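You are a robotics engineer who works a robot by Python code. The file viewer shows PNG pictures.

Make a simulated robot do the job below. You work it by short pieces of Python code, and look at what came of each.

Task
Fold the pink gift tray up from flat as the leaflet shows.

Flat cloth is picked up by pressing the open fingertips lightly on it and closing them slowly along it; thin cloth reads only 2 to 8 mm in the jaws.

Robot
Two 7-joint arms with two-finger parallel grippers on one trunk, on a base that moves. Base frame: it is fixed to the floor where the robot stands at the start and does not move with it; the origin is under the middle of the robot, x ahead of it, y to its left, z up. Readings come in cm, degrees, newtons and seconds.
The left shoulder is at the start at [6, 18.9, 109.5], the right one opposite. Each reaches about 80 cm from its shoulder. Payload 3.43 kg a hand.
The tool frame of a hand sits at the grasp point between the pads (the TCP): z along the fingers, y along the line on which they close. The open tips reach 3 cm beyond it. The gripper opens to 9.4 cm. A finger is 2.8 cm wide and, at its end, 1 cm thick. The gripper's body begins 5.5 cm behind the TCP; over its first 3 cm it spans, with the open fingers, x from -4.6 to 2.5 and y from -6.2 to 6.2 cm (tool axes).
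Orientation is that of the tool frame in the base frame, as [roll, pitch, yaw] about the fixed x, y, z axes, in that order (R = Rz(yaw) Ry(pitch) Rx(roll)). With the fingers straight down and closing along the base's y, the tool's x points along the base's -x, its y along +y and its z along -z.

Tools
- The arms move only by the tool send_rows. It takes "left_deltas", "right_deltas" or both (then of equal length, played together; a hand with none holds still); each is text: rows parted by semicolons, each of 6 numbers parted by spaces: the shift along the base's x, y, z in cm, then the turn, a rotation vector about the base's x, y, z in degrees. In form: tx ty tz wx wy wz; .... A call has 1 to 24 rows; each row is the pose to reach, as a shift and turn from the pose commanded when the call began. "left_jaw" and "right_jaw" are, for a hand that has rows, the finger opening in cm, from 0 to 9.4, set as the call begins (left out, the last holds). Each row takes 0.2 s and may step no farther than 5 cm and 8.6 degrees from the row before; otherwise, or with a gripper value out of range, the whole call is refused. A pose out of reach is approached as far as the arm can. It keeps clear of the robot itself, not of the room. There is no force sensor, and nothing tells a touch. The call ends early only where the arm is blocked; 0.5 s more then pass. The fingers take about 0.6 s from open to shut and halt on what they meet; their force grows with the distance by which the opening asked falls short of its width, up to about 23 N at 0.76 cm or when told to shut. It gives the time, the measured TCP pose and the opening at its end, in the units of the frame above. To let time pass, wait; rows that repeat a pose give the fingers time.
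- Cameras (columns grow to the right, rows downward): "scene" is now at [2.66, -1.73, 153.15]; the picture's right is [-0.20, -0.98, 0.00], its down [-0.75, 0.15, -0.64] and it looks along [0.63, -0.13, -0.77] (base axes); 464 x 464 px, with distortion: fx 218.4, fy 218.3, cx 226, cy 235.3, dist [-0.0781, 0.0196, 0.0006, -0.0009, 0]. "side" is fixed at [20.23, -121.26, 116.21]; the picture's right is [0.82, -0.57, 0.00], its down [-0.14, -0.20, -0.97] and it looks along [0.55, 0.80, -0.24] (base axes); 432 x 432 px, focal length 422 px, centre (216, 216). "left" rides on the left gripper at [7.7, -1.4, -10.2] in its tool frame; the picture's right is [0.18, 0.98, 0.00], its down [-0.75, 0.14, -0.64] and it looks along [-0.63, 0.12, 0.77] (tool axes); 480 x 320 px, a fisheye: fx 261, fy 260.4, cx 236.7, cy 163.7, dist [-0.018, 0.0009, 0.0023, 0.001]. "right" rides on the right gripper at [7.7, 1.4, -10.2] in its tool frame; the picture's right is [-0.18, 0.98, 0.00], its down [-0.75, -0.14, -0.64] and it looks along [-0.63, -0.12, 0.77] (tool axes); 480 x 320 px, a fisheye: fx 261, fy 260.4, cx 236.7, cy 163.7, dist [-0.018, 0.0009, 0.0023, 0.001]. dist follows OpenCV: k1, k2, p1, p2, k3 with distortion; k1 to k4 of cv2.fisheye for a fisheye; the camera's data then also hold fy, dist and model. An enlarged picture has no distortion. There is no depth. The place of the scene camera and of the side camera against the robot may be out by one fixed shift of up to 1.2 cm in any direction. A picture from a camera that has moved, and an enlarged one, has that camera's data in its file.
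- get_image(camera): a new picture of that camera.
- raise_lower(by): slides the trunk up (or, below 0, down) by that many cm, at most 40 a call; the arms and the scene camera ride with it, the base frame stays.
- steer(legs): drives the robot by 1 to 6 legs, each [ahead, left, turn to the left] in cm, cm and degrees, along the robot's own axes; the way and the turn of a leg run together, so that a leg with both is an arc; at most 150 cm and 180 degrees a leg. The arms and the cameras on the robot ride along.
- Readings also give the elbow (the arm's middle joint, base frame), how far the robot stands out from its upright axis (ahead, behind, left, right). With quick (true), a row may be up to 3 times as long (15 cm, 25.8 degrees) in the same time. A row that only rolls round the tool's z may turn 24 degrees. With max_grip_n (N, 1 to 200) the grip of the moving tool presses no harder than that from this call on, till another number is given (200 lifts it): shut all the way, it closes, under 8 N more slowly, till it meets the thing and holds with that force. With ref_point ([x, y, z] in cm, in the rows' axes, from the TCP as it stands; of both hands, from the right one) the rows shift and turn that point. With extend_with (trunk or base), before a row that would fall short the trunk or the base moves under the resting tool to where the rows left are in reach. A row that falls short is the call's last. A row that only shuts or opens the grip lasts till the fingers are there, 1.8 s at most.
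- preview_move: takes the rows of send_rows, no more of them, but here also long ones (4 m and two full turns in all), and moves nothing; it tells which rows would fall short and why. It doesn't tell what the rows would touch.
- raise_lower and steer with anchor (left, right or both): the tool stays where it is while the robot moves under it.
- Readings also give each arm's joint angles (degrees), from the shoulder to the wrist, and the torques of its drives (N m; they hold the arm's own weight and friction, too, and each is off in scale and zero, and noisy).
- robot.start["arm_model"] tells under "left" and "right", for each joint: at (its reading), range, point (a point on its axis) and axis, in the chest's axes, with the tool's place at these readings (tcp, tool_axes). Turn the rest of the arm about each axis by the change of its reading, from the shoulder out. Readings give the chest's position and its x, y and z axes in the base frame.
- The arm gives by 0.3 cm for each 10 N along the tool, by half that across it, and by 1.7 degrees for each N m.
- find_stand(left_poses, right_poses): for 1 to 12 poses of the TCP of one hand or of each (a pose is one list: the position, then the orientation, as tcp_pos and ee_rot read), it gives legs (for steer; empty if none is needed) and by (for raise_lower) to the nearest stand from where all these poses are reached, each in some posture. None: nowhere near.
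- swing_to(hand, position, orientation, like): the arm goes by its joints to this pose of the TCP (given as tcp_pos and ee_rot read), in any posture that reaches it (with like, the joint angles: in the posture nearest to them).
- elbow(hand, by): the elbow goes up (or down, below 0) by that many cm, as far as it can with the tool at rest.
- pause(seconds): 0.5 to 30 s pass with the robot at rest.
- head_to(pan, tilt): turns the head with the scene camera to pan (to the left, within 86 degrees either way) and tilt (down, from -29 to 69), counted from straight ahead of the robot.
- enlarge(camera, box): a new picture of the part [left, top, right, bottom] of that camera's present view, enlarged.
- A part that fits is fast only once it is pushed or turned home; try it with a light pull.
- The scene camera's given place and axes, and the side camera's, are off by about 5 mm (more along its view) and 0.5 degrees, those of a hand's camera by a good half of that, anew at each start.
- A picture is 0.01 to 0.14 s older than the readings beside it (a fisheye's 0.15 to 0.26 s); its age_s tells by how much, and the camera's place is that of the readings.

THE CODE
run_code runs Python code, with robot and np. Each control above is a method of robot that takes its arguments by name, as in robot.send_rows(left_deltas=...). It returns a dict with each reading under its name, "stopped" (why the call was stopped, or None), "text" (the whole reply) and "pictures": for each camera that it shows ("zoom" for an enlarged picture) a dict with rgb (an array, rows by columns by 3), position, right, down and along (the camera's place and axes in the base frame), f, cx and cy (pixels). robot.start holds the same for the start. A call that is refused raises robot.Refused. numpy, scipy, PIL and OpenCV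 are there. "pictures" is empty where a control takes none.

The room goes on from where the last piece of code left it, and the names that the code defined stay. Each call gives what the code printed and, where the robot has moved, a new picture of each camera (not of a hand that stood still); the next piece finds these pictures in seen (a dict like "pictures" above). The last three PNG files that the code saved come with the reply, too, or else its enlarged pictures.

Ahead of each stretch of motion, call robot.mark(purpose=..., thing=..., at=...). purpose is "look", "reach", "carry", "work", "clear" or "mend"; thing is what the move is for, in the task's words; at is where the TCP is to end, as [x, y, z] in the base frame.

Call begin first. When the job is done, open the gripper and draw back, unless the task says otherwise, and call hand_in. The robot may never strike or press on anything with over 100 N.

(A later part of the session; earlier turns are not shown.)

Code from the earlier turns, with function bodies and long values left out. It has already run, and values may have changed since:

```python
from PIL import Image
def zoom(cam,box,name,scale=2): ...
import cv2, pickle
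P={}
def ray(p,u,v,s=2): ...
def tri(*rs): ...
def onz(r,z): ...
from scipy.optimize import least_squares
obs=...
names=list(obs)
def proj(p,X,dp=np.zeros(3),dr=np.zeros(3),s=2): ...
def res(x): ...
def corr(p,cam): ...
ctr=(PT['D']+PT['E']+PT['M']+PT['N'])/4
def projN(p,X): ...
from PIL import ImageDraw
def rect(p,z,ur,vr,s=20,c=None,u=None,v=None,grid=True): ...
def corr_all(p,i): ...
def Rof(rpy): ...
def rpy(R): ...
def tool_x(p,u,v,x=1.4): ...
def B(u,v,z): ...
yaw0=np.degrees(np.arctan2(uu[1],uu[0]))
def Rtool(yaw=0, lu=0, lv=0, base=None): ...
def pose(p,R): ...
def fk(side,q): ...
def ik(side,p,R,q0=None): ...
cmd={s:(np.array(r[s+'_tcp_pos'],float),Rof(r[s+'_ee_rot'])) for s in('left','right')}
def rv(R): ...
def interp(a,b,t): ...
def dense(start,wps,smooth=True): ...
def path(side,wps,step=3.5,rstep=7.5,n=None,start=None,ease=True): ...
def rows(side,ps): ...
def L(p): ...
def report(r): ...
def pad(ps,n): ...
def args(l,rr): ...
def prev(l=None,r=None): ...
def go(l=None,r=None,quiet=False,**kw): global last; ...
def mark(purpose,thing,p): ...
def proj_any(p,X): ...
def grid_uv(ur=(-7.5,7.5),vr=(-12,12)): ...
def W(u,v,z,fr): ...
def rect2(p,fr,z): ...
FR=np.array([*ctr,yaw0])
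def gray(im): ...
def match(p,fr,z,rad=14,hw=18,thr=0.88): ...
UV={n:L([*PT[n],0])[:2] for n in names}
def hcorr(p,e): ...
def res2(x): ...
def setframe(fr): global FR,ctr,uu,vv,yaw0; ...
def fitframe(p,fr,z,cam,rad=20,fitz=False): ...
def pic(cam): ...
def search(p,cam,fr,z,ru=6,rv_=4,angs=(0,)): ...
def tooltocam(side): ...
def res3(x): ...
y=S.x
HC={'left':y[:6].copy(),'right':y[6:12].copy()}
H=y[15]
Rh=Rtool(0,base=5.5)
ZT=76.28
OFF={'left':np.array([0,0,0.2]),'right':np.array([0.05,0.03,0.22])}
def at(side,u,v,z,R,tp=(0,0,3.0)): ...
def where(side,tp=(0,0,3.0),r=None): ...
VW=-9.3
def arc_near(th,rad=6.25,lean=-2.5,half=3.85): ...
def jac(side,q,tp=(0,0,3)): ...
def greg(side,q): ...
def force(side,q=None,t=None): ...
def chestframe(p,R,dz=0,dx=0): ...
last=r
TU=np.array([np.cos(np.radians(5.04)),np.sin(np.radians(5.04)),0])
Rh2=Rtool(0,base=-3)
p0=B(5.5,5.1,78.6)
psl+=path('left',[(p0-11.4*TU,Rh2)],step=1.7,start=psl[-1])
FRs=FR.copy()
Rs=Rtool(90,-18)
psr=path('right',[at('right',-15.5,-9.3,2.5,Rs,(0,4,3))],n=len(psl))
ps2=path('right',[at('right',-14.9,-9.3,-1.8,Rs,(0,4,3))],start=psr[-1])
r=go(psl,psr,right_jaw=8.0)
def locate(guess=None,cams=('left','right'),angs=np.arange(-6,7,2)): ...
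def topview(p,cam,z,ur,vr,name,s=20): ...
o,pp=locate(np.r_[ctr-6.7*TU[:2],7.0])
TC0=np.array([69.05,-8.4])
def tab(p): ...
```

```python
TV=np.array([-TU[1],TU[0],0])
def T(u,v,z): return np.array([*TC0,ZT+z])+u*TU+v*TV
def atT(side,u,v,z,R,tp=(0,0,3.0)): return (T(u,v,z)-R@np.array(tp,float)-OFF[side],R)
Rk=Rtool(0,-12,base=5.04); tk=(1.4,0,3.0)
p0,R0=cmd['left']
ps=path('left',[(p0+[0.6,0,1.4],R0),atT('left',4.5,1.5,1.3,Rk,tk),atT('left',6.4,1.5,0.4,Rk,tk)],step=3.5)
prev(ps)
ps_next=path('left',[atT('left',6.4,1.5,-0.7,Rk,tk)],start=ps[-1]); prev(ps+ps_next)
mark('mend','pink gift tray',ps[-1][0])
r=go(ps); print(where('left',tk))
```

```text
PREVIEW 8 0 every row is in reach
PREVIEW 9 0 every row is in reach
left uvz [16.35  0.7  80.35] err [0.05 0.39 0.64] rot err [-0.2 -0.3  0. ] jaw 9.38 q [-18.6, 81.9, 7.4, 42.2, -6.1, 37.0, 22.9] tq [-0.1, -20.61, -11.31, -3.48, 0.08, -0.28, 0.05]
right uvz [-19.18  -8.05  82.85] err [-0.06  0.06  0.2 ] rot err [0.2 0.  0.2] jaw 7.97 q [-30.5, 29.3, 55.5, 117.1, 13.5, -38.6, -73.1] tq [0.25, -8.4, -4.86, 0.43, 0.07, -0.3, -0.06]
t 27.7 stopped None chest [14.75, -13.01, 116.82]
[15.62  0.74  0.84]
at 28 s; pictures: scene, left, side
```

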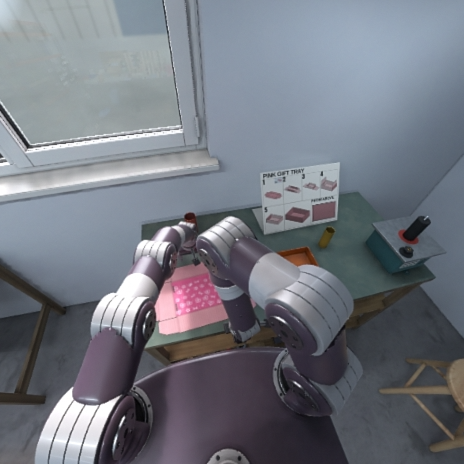

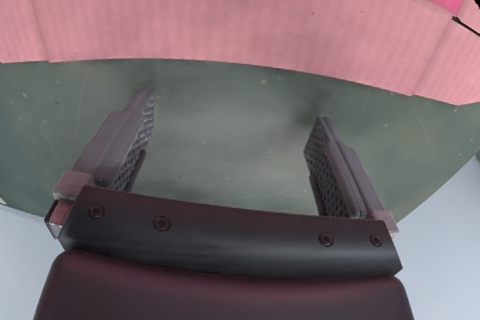

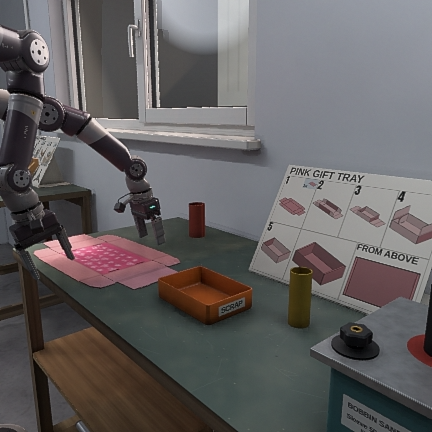

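```python
cmd['left']=(cmd['left'][0]+[0,0.15,0.44],cmd['left'][1])
ps=[atT('left',6.35,1.5,0.1,Rk,tk),atT('left',6.1,1.5,-0.28,Rk,tk)]
ps+=path('left',[atT('left',-1.2,1.5,-0.3,Rk,tk)],start=ps[-1],step=1.6)
Rh=Rtool(0,base=5.04)
ps2=path('left',[atT('left',-1.1,1.6,1.3,Rk,tk),atT('left',-12.2,4.6,1.3,Rh),atT('left',-13.6,5.0,0.3,Rh)],start=ps[-1],step=3.5)+[atT('left',-13.65,5.0,-0.2,Rh),atT('left',-13.65,5.0,-0.52,Rh)]
prev(ps+ps2)
mark('carry','pink gift tray',ps[-1][0]); r=go(ps)
o,pp=locate(np.r_[T(-15.15,0,0)[:2],5.04],cams=('right',))
if 'right' in o:
    setframe(o['right']); print(tab(ctr))
topview(pp['right'],'right',H-.15,(-22,5),(-22,10),'a.png')
```

```text
PREVIEW 16 0 every row is in reach
left uvz [ 8.63  0.84 79.22] err [-0.1  -0.09  0.21] rot err [-0.1 -0.4  0. ] jaw 9.38 q [-22.1, 65.0, 22.1, 62.3, -13.5, 19.5, 34.1] tq [-0.49, -16.22, -9.15, -1.58, 0.22, 0.17, 0.13]
right uvz [-19.15  -8.05  82.84] err [-0.03  0.06  0.19] rot err [0.2 0.  0.2] jaw 7.97 q [-30.5, 29.4, 55.4, 117.0, 13.4, -38.6, -73.1] tq [0.02, -8.55, -4.75, 0.54, 0.11, -0.36, -0.04]
t 29.8 stopped None chest [14.74, -13.01, 116.82]
right n 52 frame [54.34 -9.03  4.9 ] z 75.94 rms 0.19
[-14.7    0.67]
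at 30 s; pictures: scene, left, side, a.png
```

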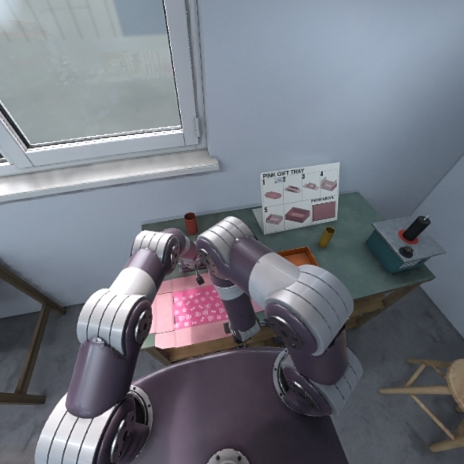

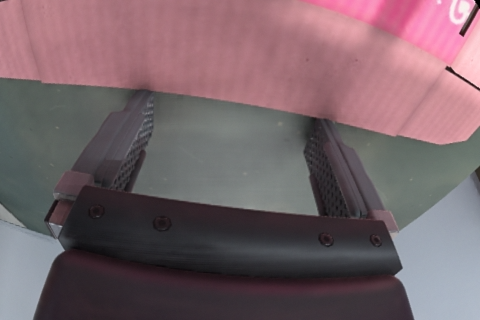

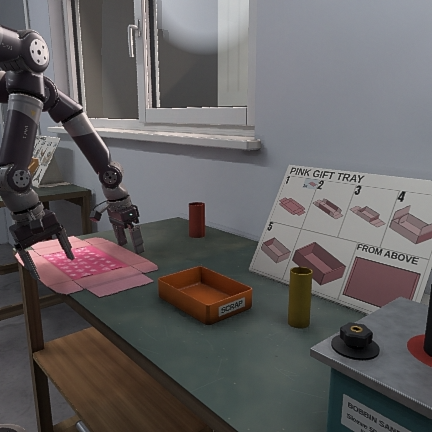

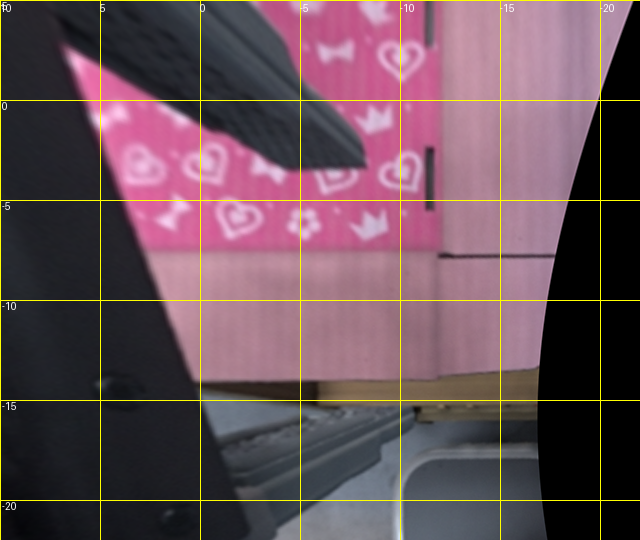

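```python
Rh=Rtool(0)
p0,R0=cmd['left']
psl=path('left',[(p0+[0.2,0,1.6],R0),at('left',3.0,4.4,1.3,Rh),at('left',1.5,4.8,0.3,Rh)],step=3.5)+[at('left',1.5,4.8,-0.2,Rh),at('left',1.5,4.8,-0.52,Rh)]
tq=(0,4.0,3.0); Rs=Rtool(90,-18)
psr=path('right',[at('right',-15.6,VW,0,Rs,tq),at('right',-14.9,VW,-1.7,Rs,tq),at('right',-13.95,VW,-1.9,Rs,tq)],n=len(psl))
prev(psl,psr)
mark('reach','near long wall',psr[-1][0]); r=go(psl,psr); print(where('right',tq))
o,pp=locate()
zoom('right',[230,30,390,190],'a.png')
```

```text
PREVIEW 8 8 every row is in reach
left uvz [ 1.45  4.59 79.32] err [-0.05 -0.21  0.76] rot err [-0.1 -0.3  0.1] jaw 9.38 q [-21.4, 51.0, 32.0, 83.7, -0.3, 13.0, 21.3] tq [0.96, -10.27, -6.1, -0.76, -0.02, -0.72, 0.02]
right uvz [-11.25  -9.25  78.51] err [-0.12  0.07  0.26] rot err [0.1 0.2 0.1] jaw 7.97 q [-31.2, 39.1, 55.2, 106.4, 15.2, -37.0, -71.9] tq [-0.23, -9.81, -4.81, 0.64, 0.15, -0.32, -0.03]
t 32.4 stopped None chest [14.55, -13.15, 116.8]
[-14.14  -9.25  -1.85]
left n 112 frame [54.01 -9.1   4.76] z 75.94 rms 0.37
right n 31 frame [54.24 -9.04  4.62] z 75.94 rms 0.41
at 32 s; pictures: scene, right, left, side, a.png
```

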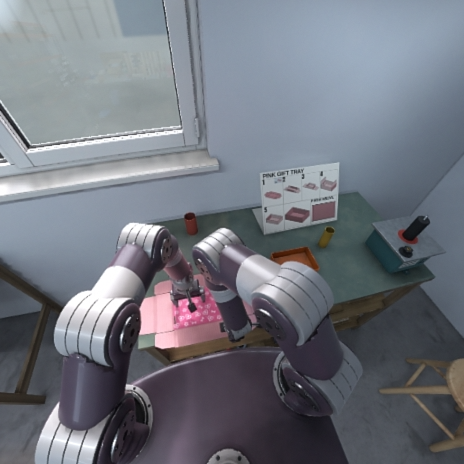

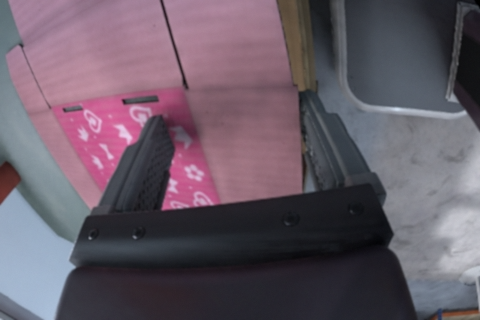

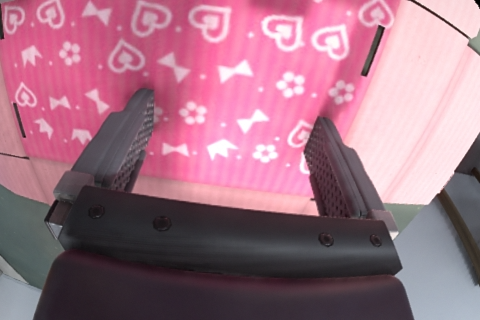

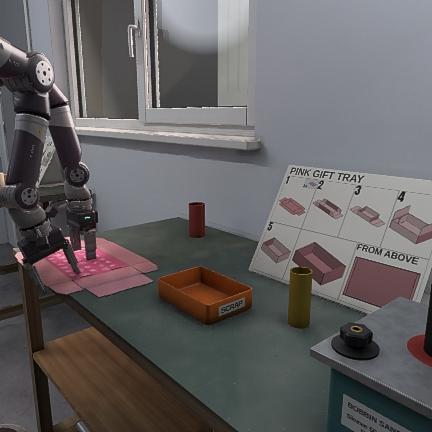

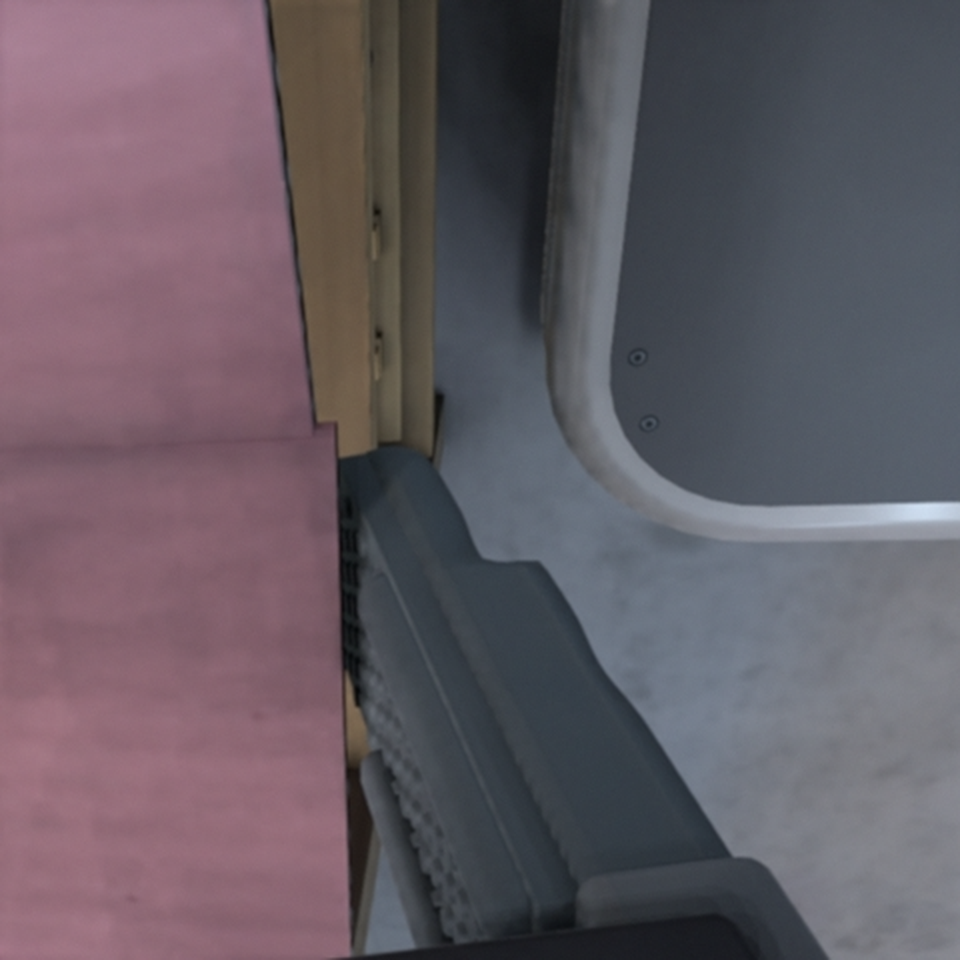

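```python
setframe(o['right']*0.7+o['left']*0.3)
def wall_tip(th,lean,s=1.7,inter=0.12,Lw=6.25):
    t=np.radians(th); l=np.radians(lean)
    w=np.array([-np.cos(t),np.sin(t)]); n=np.array([-np.sin(t),-np.cos(t)]); d=np.array([-np.sin(l),np.cos(l)])
    h=np.array([-7.7,-0.15])
    if th<90-lean: return h+Lw*w+0.15*n-s*d+[inter,0]
    return h+(Lw-s)*w+0.15*n+[inter,0]
def wall_pose(th,lean,side='right',v=None,half=4.0,**k):
    u,z=wall_tip(th,lean,**k); return at(side,u,VW if v is None else v,z,Rtool(90,-lean),(0,half,3))
ths=[0,6,15,26,38,51,64,77,90,102,112,118]
ps=[wall_pose(t,18-8*min(1,max(0,(t-30)/60))) for t in ths]
prev(None,ps)
mark('work','near long wall',ps[-1][0]); r=go(None,ps); print(where('right',(0,r['right_opening']/2,3)))
zoom('side',[20,220,130,330],'a.png')
```

```text
PREVIEW 0 12 every row is in reach
left uvz [ 1.86  4.58 79.29] err [ 0.2  -0.24  0.73] rot err [ 0.1 -0.6  0.3] jaw 9.38 q [-21.3, 51.0, 32.0, 83.5, -1.0, 12.9, 22.2] tq [-1.01, -8.54, -4.25, 1.33, 0.06, 0.41, -0.09]
right uvz [-2.7  -9.42 83.96] err [-0.49 -0.1   0.31] rot err [0.2 0.3 0. ] jaw 8.09 q [-19.8, 36.3, 36.1, 107.0, 20.7, -9.0, -90.4] tq [0.77, -12.1, -8.7, -3.91, 0.12, -1.55, 0.02]
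t 35.1 stopped None chest [14.6, -13.12, 116.8]
[-6.18 -9.41  4.04]
at 35 s; pictures: scene, right, side, a.png
```

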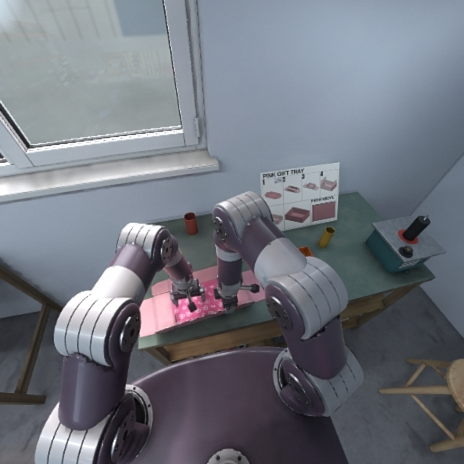

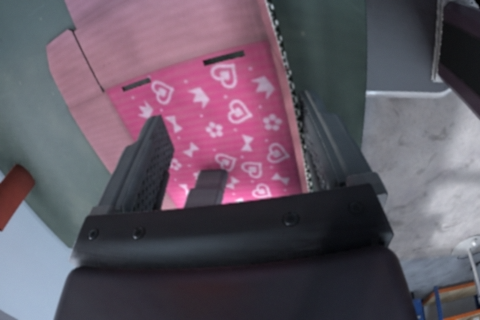

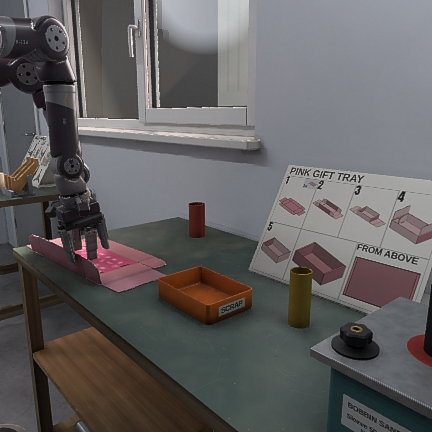

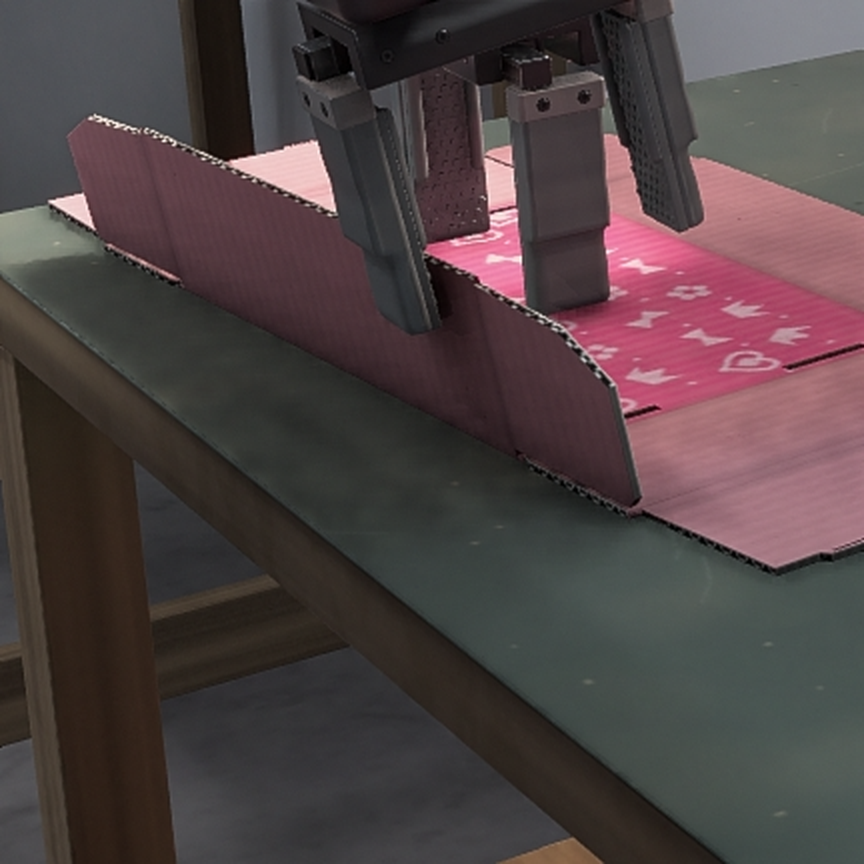

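```python
o,pp=locate(angs=np.arange(-4,15,2))
FRold=FR.copy(); setframe(np.mean(list(o.values()),axis=0)); print(tab(ctr),yaw0); report(last); print(where('right',(0,4.04,3)))
ANG=dict(near=90,far=0,nl=0,nr=0,fl=0,fr=0,Lo=0,L1=0,L2=0,Ro=0,R1=0,R2=0)
def panels(A):
    out={}; hz=-0.15
    out['floor']=np.array([[7.7,12.15,0],[7.7,-12.15,0],[-7.7,-12.15,0],[-7.7,12.15,0]],float)
    for nm,su in(('near',-1),('far',1)):
        t=np.radians(A[nm]); w=np.array([su*np.cos(t),0,np.sin(t)]); n=np.array([-su*np.sin(t),0,np.cos(t)]); h=np.array([su*7.7,0,hz]); e=np.array([0,1.,0])
        out[nm]=np.array([h+e*11.87,h+e*11.87+w*6.25,h-e*11.87+w*6.25,h-e*11.87])
        for k,sv in(('l',1),('r',-1)):
            a=np.radians(A[nm[0]+k]); d=e*sv*np.cos(a)+n*np.sin(a); o_=h+e*sv*11.87
            out[nm[0]+k]=np.array([o_+w*x+d*y for x,y in[(.3,0),(.3,6.9),(.65,7.22),(4.5,7.22),(5.8,4.72),(6.05,0)]])
    for k,sv in(('L',1),('R',-1)):
        p=np.array([0,sv*12.15,hz]); t=0; e=np.array([1.,0,0])
        for s_,ln,w0,w1 in(('o',6.4,7.85,7.85),('1',.65,7.45,7.45),('2',6.15,7.45,7.2)):
            t+=np.radians(A[k+s_]); q_=p+ln*np.array([0,sv*np.cos(t),np.sin(t)])
            out[k+s_]=np.array([p+e*w0,q_+e*w1,q_-e*w1,p-e*w0]); p=q_
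    return out
def camfix(p,cam):
    if cam in HC: return hcorr(p,HC[cam])
    if cam=='side': return SIDE(p)
    return p
def WB(X): X=np.asarray(X,float); return W(X[...,0],X[...,1],H+X[...,2],FR)
def overlay(p,cam,A,name,s=2,only=None):
    q=camfix(p,cam); im=Image.fromarray(p['rgb']); im=im.resize((im.width*s,im.height*s),Image.LANCZOS); d=ImageDraw.Draw(im)
    for k,poly in panels(A).items():
        if only and k not in only: continue
        for a,b in zip(poly,np.roll(poly,-1,0)):
            X=WB(a+np.linspace(0,1,12)[:,None]*(b-a)); x_,y_=proj_any(q,X)
            d.line(list(zip((x_+.5)*s-.5,(y_+.5)*s-.5)),fill=(0,255,255),width=1)
    im.save(name)
# side camera: refit to the hand cameras' frame on the flat blank at the start
FR00=y[12:15]
def f(e):
    r=[]
    for n in names:
        for k,u,v in obs[n]:
            if k[0]=='d':
                a,b=proj_any(hcorr(P[k],e),W(UV[n][0],UV[n][1],H,FR00)); r+=[a-((u+.5)/2-.5),b-((v+.5)/2-.5)]
    return np.r_[r,e[:3]/.8,e[3:]/.5]
ES=least_squares(f,np.zeros(6)).x; print(ES.round(2))
SIDE=lambda p: hcorr(p,ES)
pz=robot.enlarge(camera='side',box=[15,210,175,330])['pictures']['zoom']
overlay(pz,'side',ANG,'a.png'); overlay(pp['right'],'right',ANG,'b.png')
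```

```text
left n 115 frame [55.8  -9.02 11.02] z 75.94 rms 0.27
right n 71 frame [55.87 -9.08 11.14] z 75.94 rms 0.54
[-13.22   0.51] 11.080895015692033
left uvz [ 0.72  4.66 79.29] err [ 0.17 -0.26  0.73] rot err [ 0.1 -0.6  0.3] jaw 9.38 q [-21.3, 51.0, 32.0, 83.5, -1.0, 12.9, 22.2] tq [-1.01, -8.54, -4.25, 1.33, 0.06, 0.41, -0.09]
right uvz [-5.37 -8.75 83.96] err [-0.49 -0.04  0.31] rot err [0.2 0.3 0. ] jaw 8.09 q [-19.8, 36.3, 36.1, 107.0, 20.7, -9.0, -90.4] tq [0.77, -12.1, -8.7, -3.91, 0.12, -1.55, 0.02]
t 35.1 stopped None chest [14.6, -13.12, 116.8]
[-8.82 -8.35  4.04]
[0.12 0.25 0.11 0.11 0.4  0.19]
at 35 s; pictures: a.png, b.png
```

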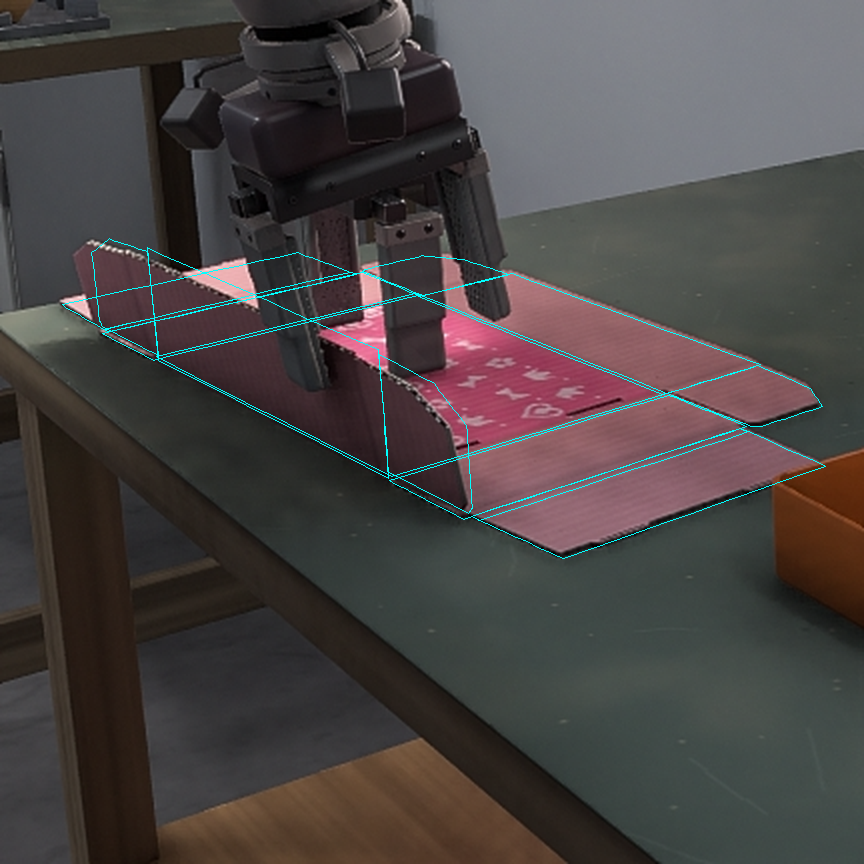

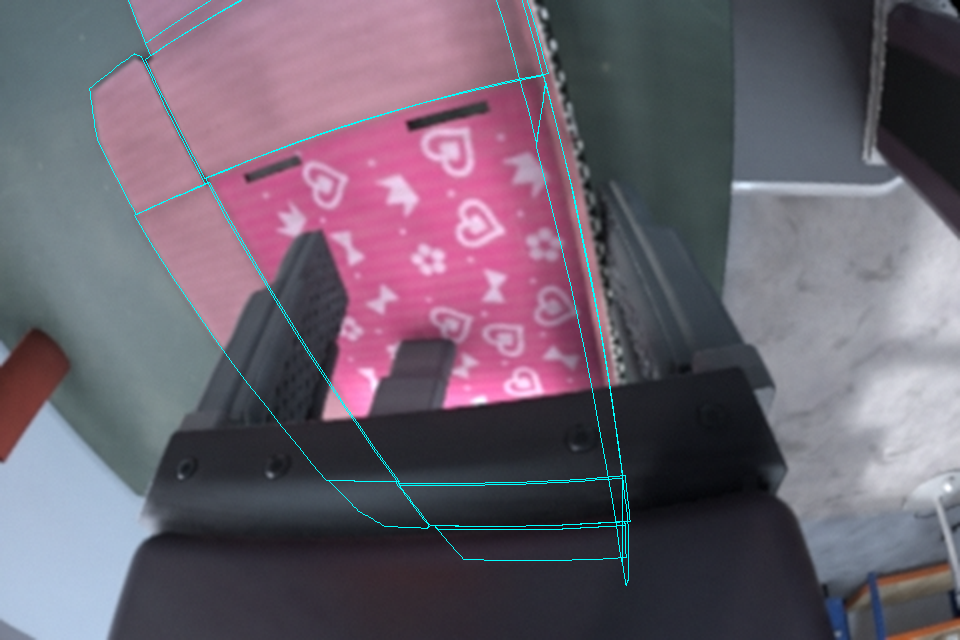

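```python
p0,R0=cmd['left']; VW=-8.4
psl=[(p0-[0,0,0.3],R0),(p0-[0,0,0.55],R0)]
c0=cmd['right']
psr=[c0,c0]+[wall_pose(t,10,inter=0.5,s=1.75-0.3*(t-78)/44) for t in (86,96,106,115,122)]
prev(psl,psr)
mark('work','near long wall',psr[-1][0]); r=go(psl,psr,max_grip_n=200); print(where('right',(0,r['right_opening']/2,3)))
def fitangle(p,cam,key,pts,A=None,s=2):
    pass
o,pp=locate(); setframe(np.mean(list(o.values()),axis=0)); print(where('right',(0,r['right_opening']/2,3)))
ANG['near']=115
pz=robot.enlarge(camera='side',box=[15,210,175,330])['pictures']['zoom']
overlay(pz,'side',ANG,'a.png'); overlay(pp['right'],'right',ANG,'b.png')
```

```text
PREVIEW 2 7 every row is in reach
left uvz [ 0.86  4.72 79.24] err [ 0.31 -0.2   1.23] rot err [-0.  -0.6  0.6] jaw 9.38 q [-21.2, 51.3, 31.8, 83.2, -0.7, 13.2, 22.0] tq [0.04, -5.22, -2.74, 1.32, -0.12, 0.06, -0.16]
right uvz [-1.78 -8.28 83.94] err [-0.36  0.14  0.23] rot err [0.4 0.5 0.2] jaw 8.06 q [-17.9, 42.4, 27.7, 104.3, 21.6, -4.1, -99.7] tq [0.85, -12.93, -8.12, -3.65, -0.04, -1.12, 0.01]
t 37.0 stopped None chest [14.5, -13.16, 116.81]
[-5.25 -8.26  4.03]
left n 61 frame [55.89 -9.   11.68] z 75.94 rms 0.64
right n 60 frame [56.12 -8.7  11.83] z 75.94 rms 0.28
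[-5.56 -8.36  4.03]
at 37 s; pictures: scene, right, side, a.png, b.png
```

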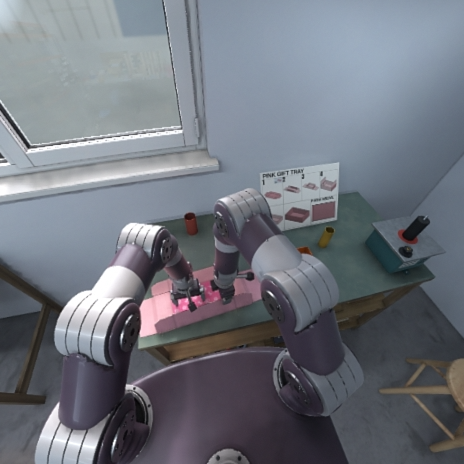

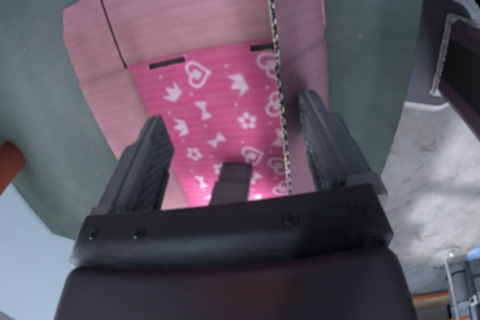

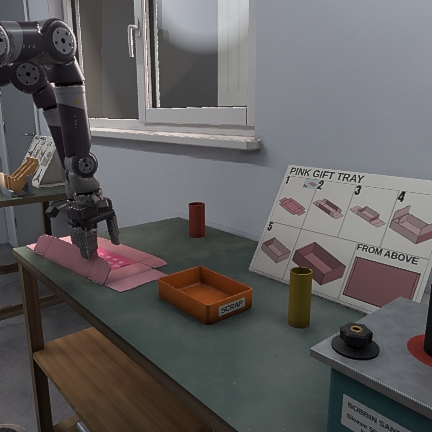

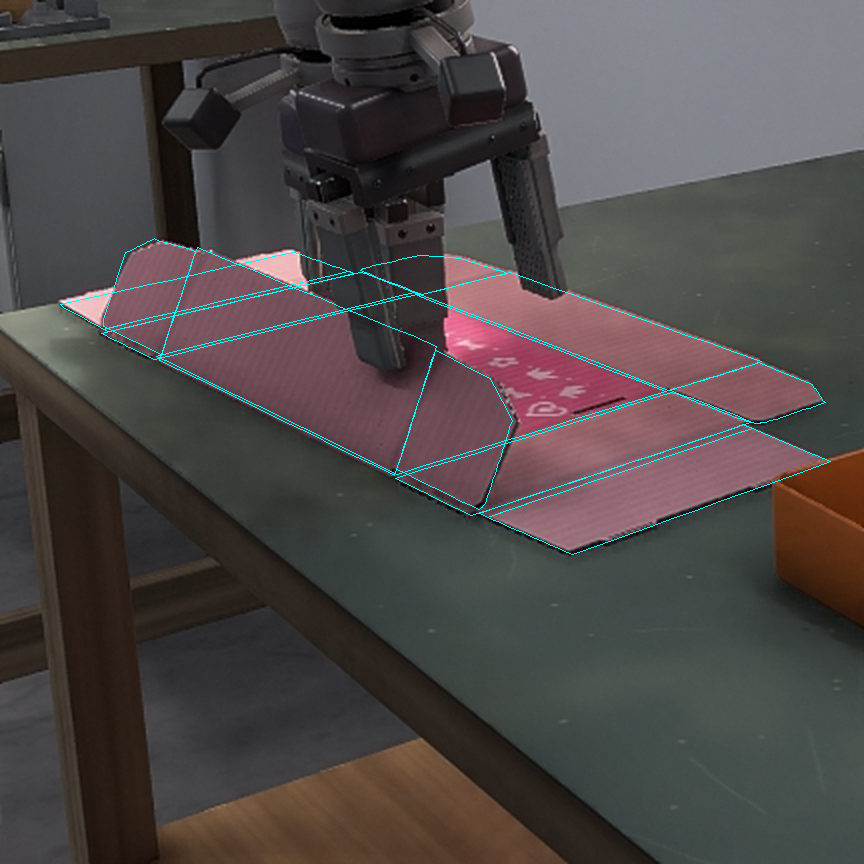

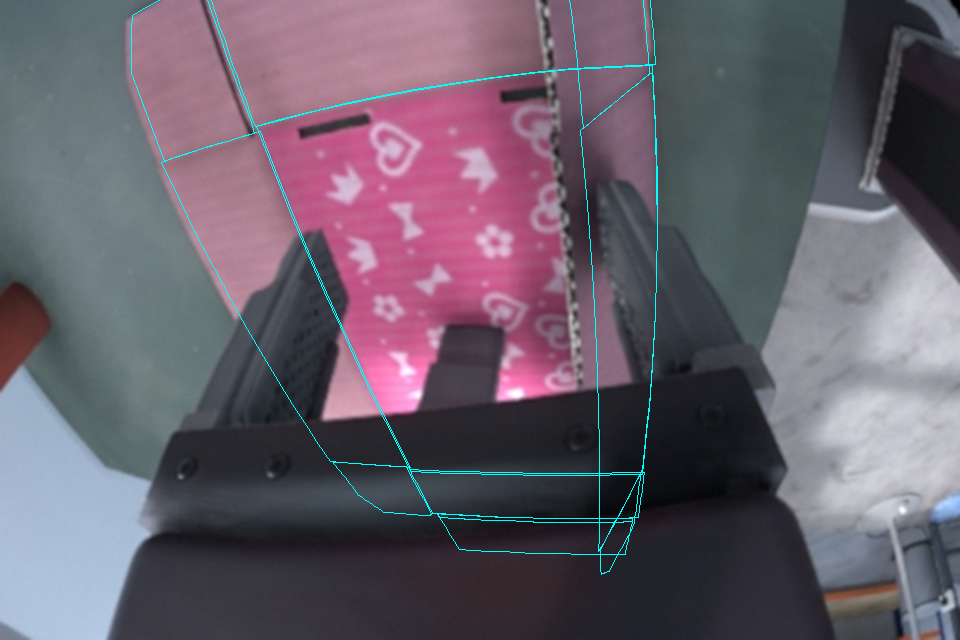

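```python
ps=path('right',[at('right',-7.7,-8.4,3.6,Rtool(90,0))],step=1.6,rstep=3)
prev(None,ps)
mark('reach','near long wall',ps[-1][0]); r=go(None,ps)
o,pp=locate(); setframe(np.mean(list(o.values()),axis=0))
ANG['near']=90
pz=robot.enlarge(camera='side',box=[15,210,175,330])['pictures']['zoom']
overlay(pz,'side',ANG,'a.png'); overlay(pp['right'],'right',ANG,'b.png')
```

```text
PREVIEW 0 5 every row is in reach
left uvz [ 0.7   4.54 79.24] err [ 0.31 -0.21  1.23] rot err [-0.1 -0.5  0.6] jaw 9.38 q [-21.2, 51.3, 31.8, 83.2, -0.6, 13.2, 21.9] tq [-0.07, -5.94, -2.75, 1.23, -0.15, -0.21, -0.12]
right uvz [-7.83 -8.32 82.91] err [-0.07  0.1   0.25] rot err [0.5 0.  0.2] jaw 8.01 q [-19.2, 40.7, 31.9, 106.1, 21.7, 1.3, -99.2] tq [-0.09, -11.21, -6.6, -0.95, 0.05, 0.03, 0.0]
t 38.3 stopped None chest [14.55, -13.17, 116.8]
left n 116 frame [55.9  -9.   11.66] z 75.94 rms 0.67
right n 65 frame [55.5  -8.77 11.78] z 75.94 rms 0.44
at 38 s; pictures: scene, right, side, a.png, b.png
```

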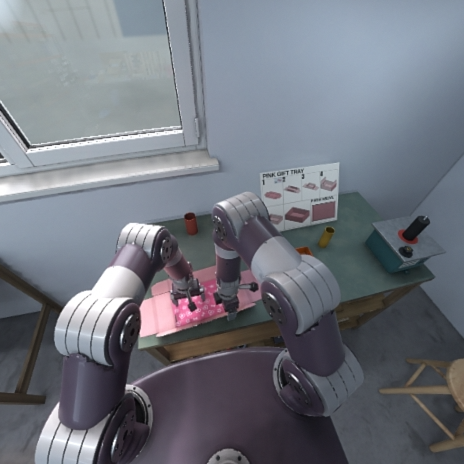

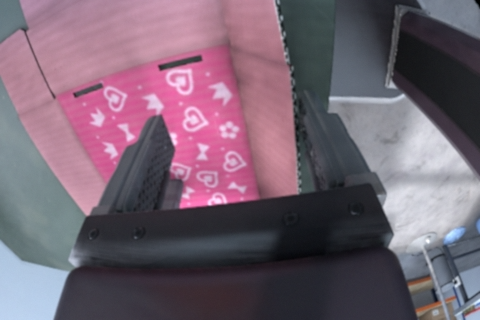

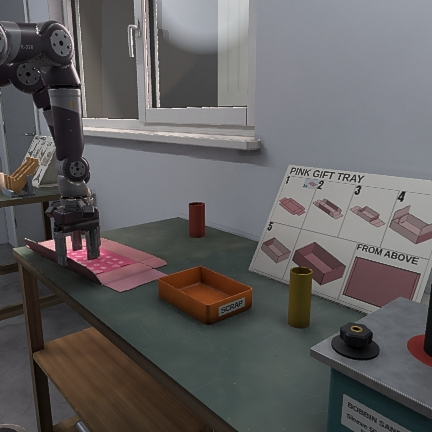

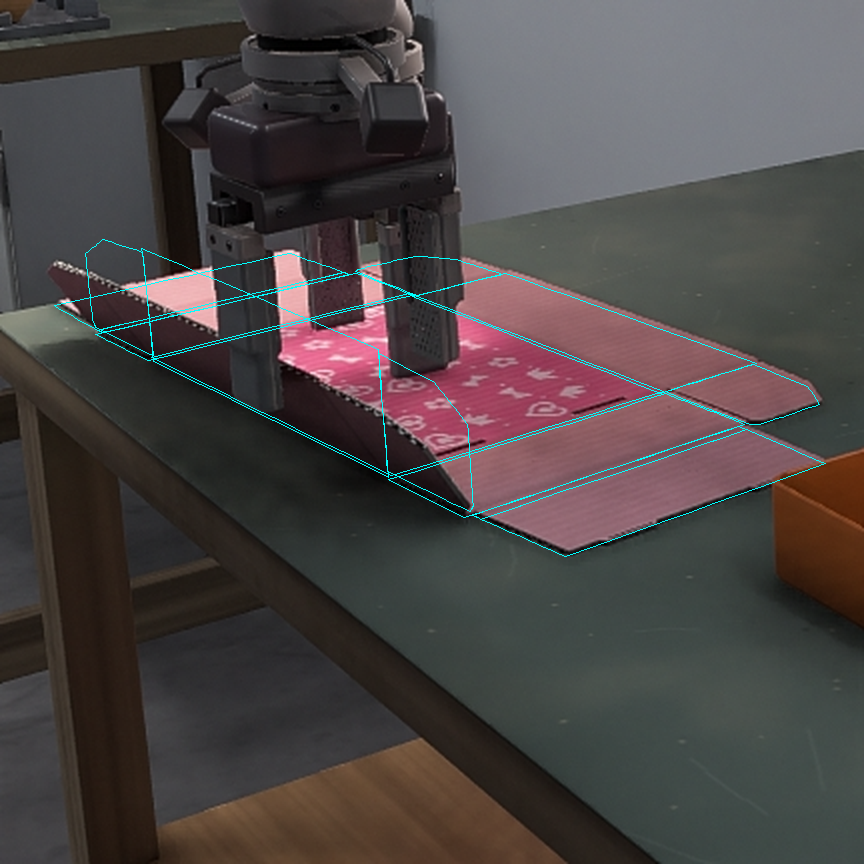

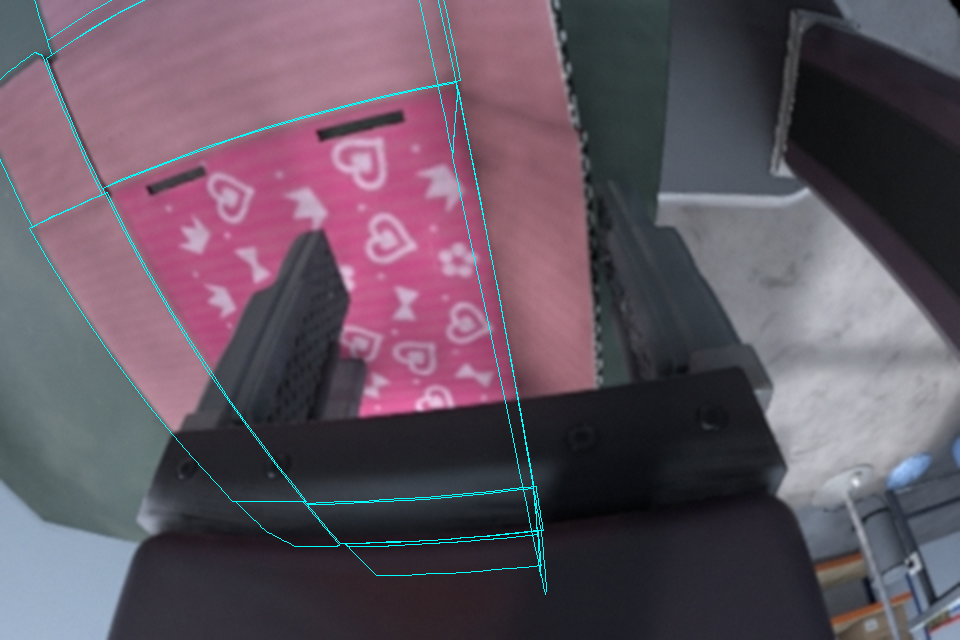

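```python
setframe(o['right']); ANG['near']=53
pz=robot.enlarge(camera='right',box=[250,20,350,200])['pictures']['zoom']
overlay(pz,'right',ANG,'a.png')
pz=robot.enlarge(camera='side',box=[45,245,117,317])['pictures']['zoom']
overlay(pz,'side',ANG,'b.png')
pz=robot.enlarge(camera='left',box=[200,0,480,200])['pictures']['zoom']
overlay(pz,'left',ANG,'c.png')
```

```text
at 38 s; pictures: a.png, b.png, c.png
```

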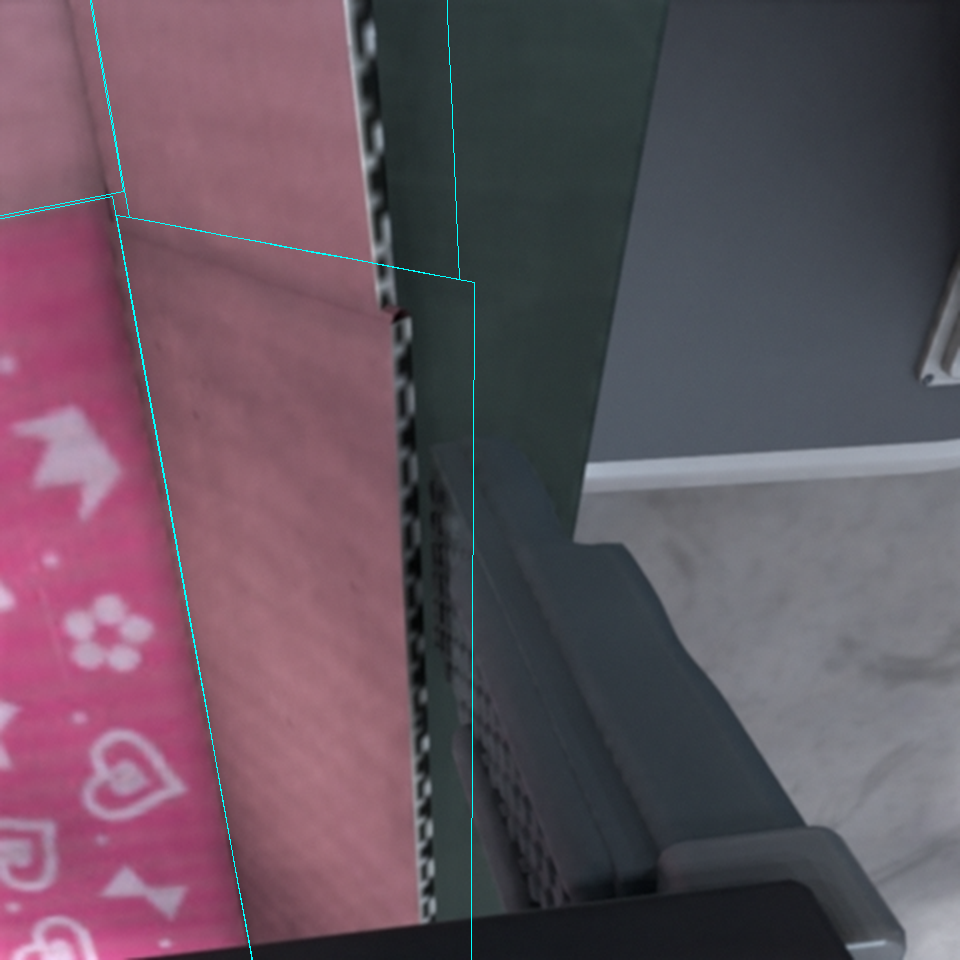

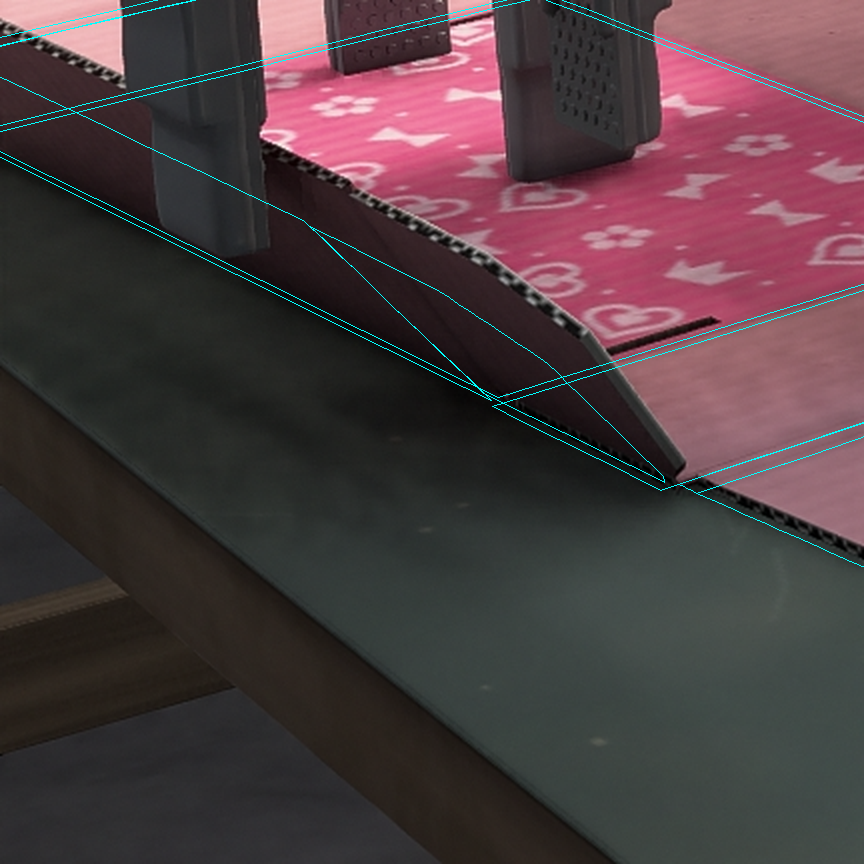

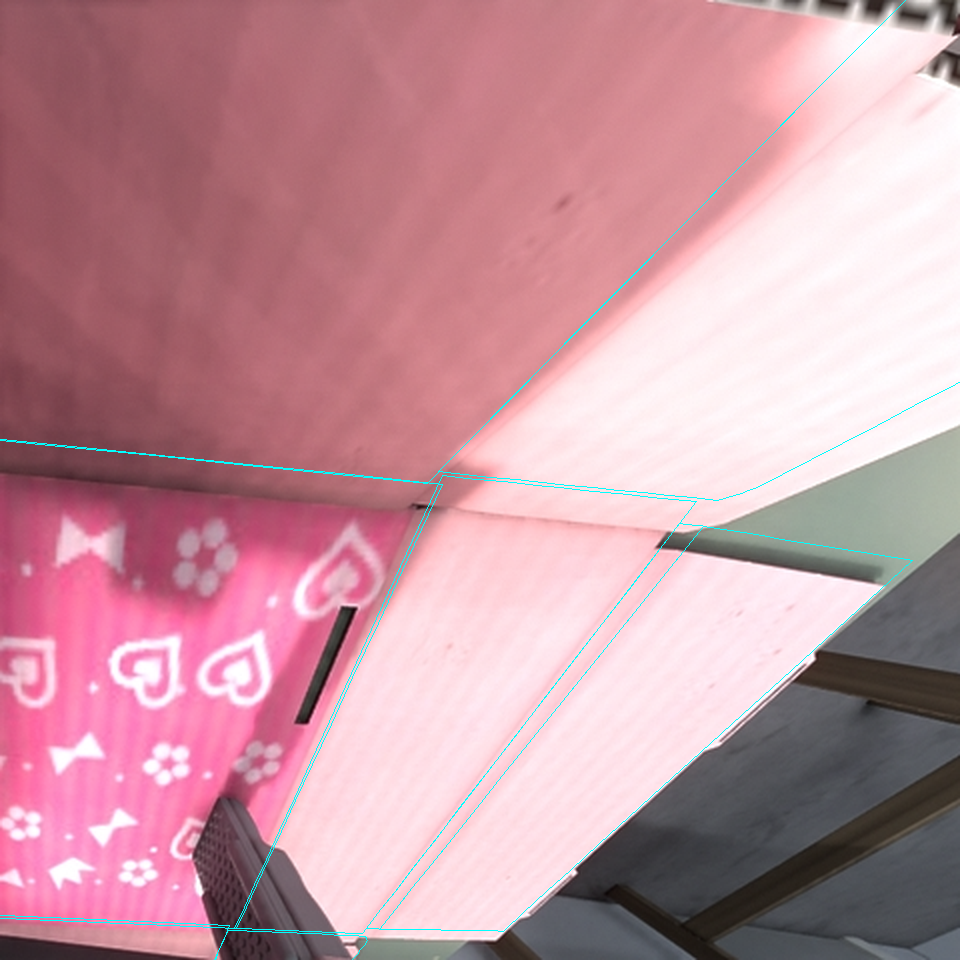

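```python
setframe(o['right']*0.6+o['left']*0.4)
def wp(t,**k): return wall_pose(t,0,s=1.5,inter=0.35*np.sin(np.radians(t)),**k)
ps=[wp(t) for t in (66,80,95,110,124,136,146,152)]
ps[-1]=(ps[-1][0]-[0,0,0.1],ps[-1][1])
prev(None,ps)
mark('work','near long wall',ps[-1][0]); r=go(None,ps); print(where('right',(0,4,3)))
ANG['near']=150
pz=robot.enlarge(camera='side',box=[45,235,135,325])['pictures']['zoom']
overlay(pz,'side',ANG,'a.png'); overlay(pic('right'),'right',ANG,'b.png')
```

```text
PREVIEW 0 8 every row is in reach
left uvz [ 1.04  4.49 79.24] err [ 0.3  -0.21  1.23] rot err [-0.  -0.7  0.6] jaw 9.38 q [-21.2, 51.5, 31.8, 83.0, -0.9, 13.2, 22.1] tq [-0.44, -5.96, -2.11, 2.16, -0.11, 0.46, -0.11]
right uvz [ 0.25 -8.45 81.92] err [-0.29 -0.03  0.75] rot err [0.  1.7 0.2] jaw 8.19 q [-16.3, 59.0, 8.3, 100.2, 2.6, 14.2, -82.8] tq [1.06, -11.29, -7.94, -5.52, -0.03, -2.67, -0.07]
t 40.4 stopped None chest [14.25, -13.19, 116.8]
[-3.84 -8.45  2.76]
at 41 s; pictures: scene, right, side, a.png, b.png
```

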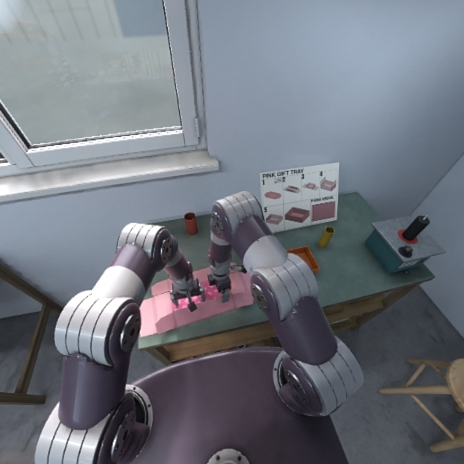

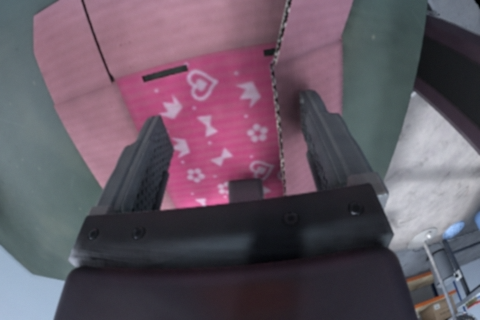

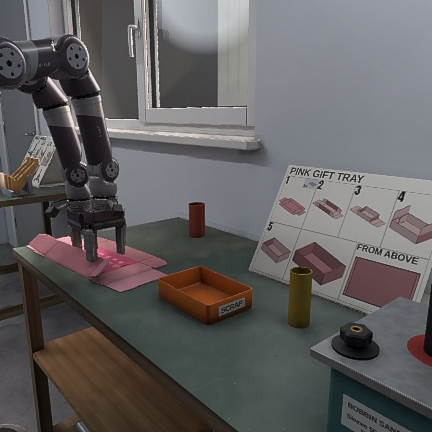

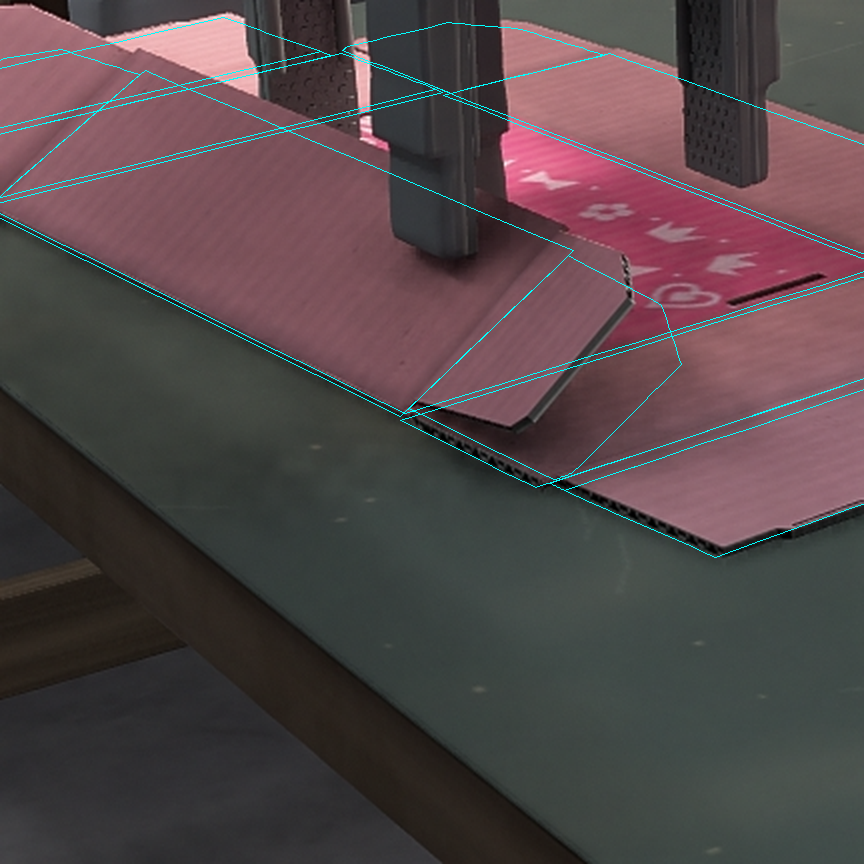

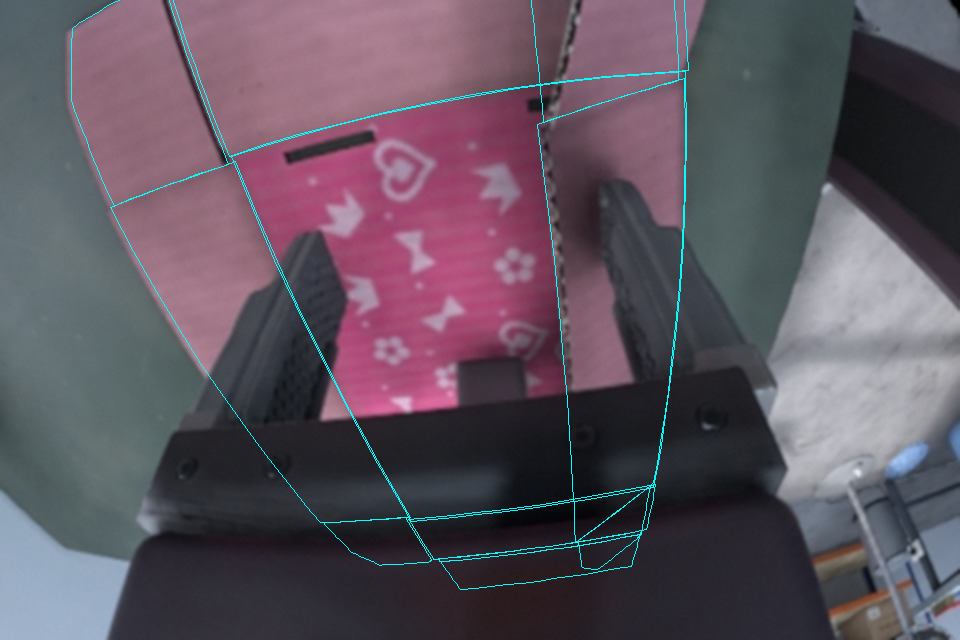

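```python
ps=path('right',[wp(135),wp(115),at('right',-7.7,-8.4,3.2,Rtool(90,0))],step=2.2)
mark('reach','near long wall',ps[-1][0]); r=go(None,ps)
o,pp=locate(); setframe(o['right']*0.6+o['left']*0.4)
ANG['near']=80
pz=robot.enlarge(camera='side',box=[15,210,175,330])['pictures']['zoom']
overlay(pz,'side',ANG,'a.png'); overlay(pp['right'],'right',ANG,'b.png')
```

```text
left uvz [ 1.05  4.48 79.24] err [ 0.31 -0.21  1.23] rot err [-0.1 -0.5  0.5] jaw 9.38 q [-21.2, 51.3, 31.8, 83.2, -0.6, 13.2, 21.9] tq [0.18, -6.15, -2.71, 1.15, -0.07, -0.31, -0.15]
right uvz [-8.1  -8.3  82.43] err [-0.34  0.12  0.17] rot err [0.1 0.  0.2] jaw 7.98 q [-19.8, 43.5, 28.2, 109.4, 2.1, -1.1, -78.8] tq [0.11, -11.18, -6.5, -1.19, 0.0, 0.05, -0.02]
t 42.7 stopped None chest [14.53, -13.22, 116.75]
left n 115 frame [55.91 -8.99 11.66] z 75.94 rms 0.66
right n 60 frame [55.86 -8.76 11.67] z 75.94 rms 0.17
at 43 s; pictures: scene, right, side, a.png, b.png
```

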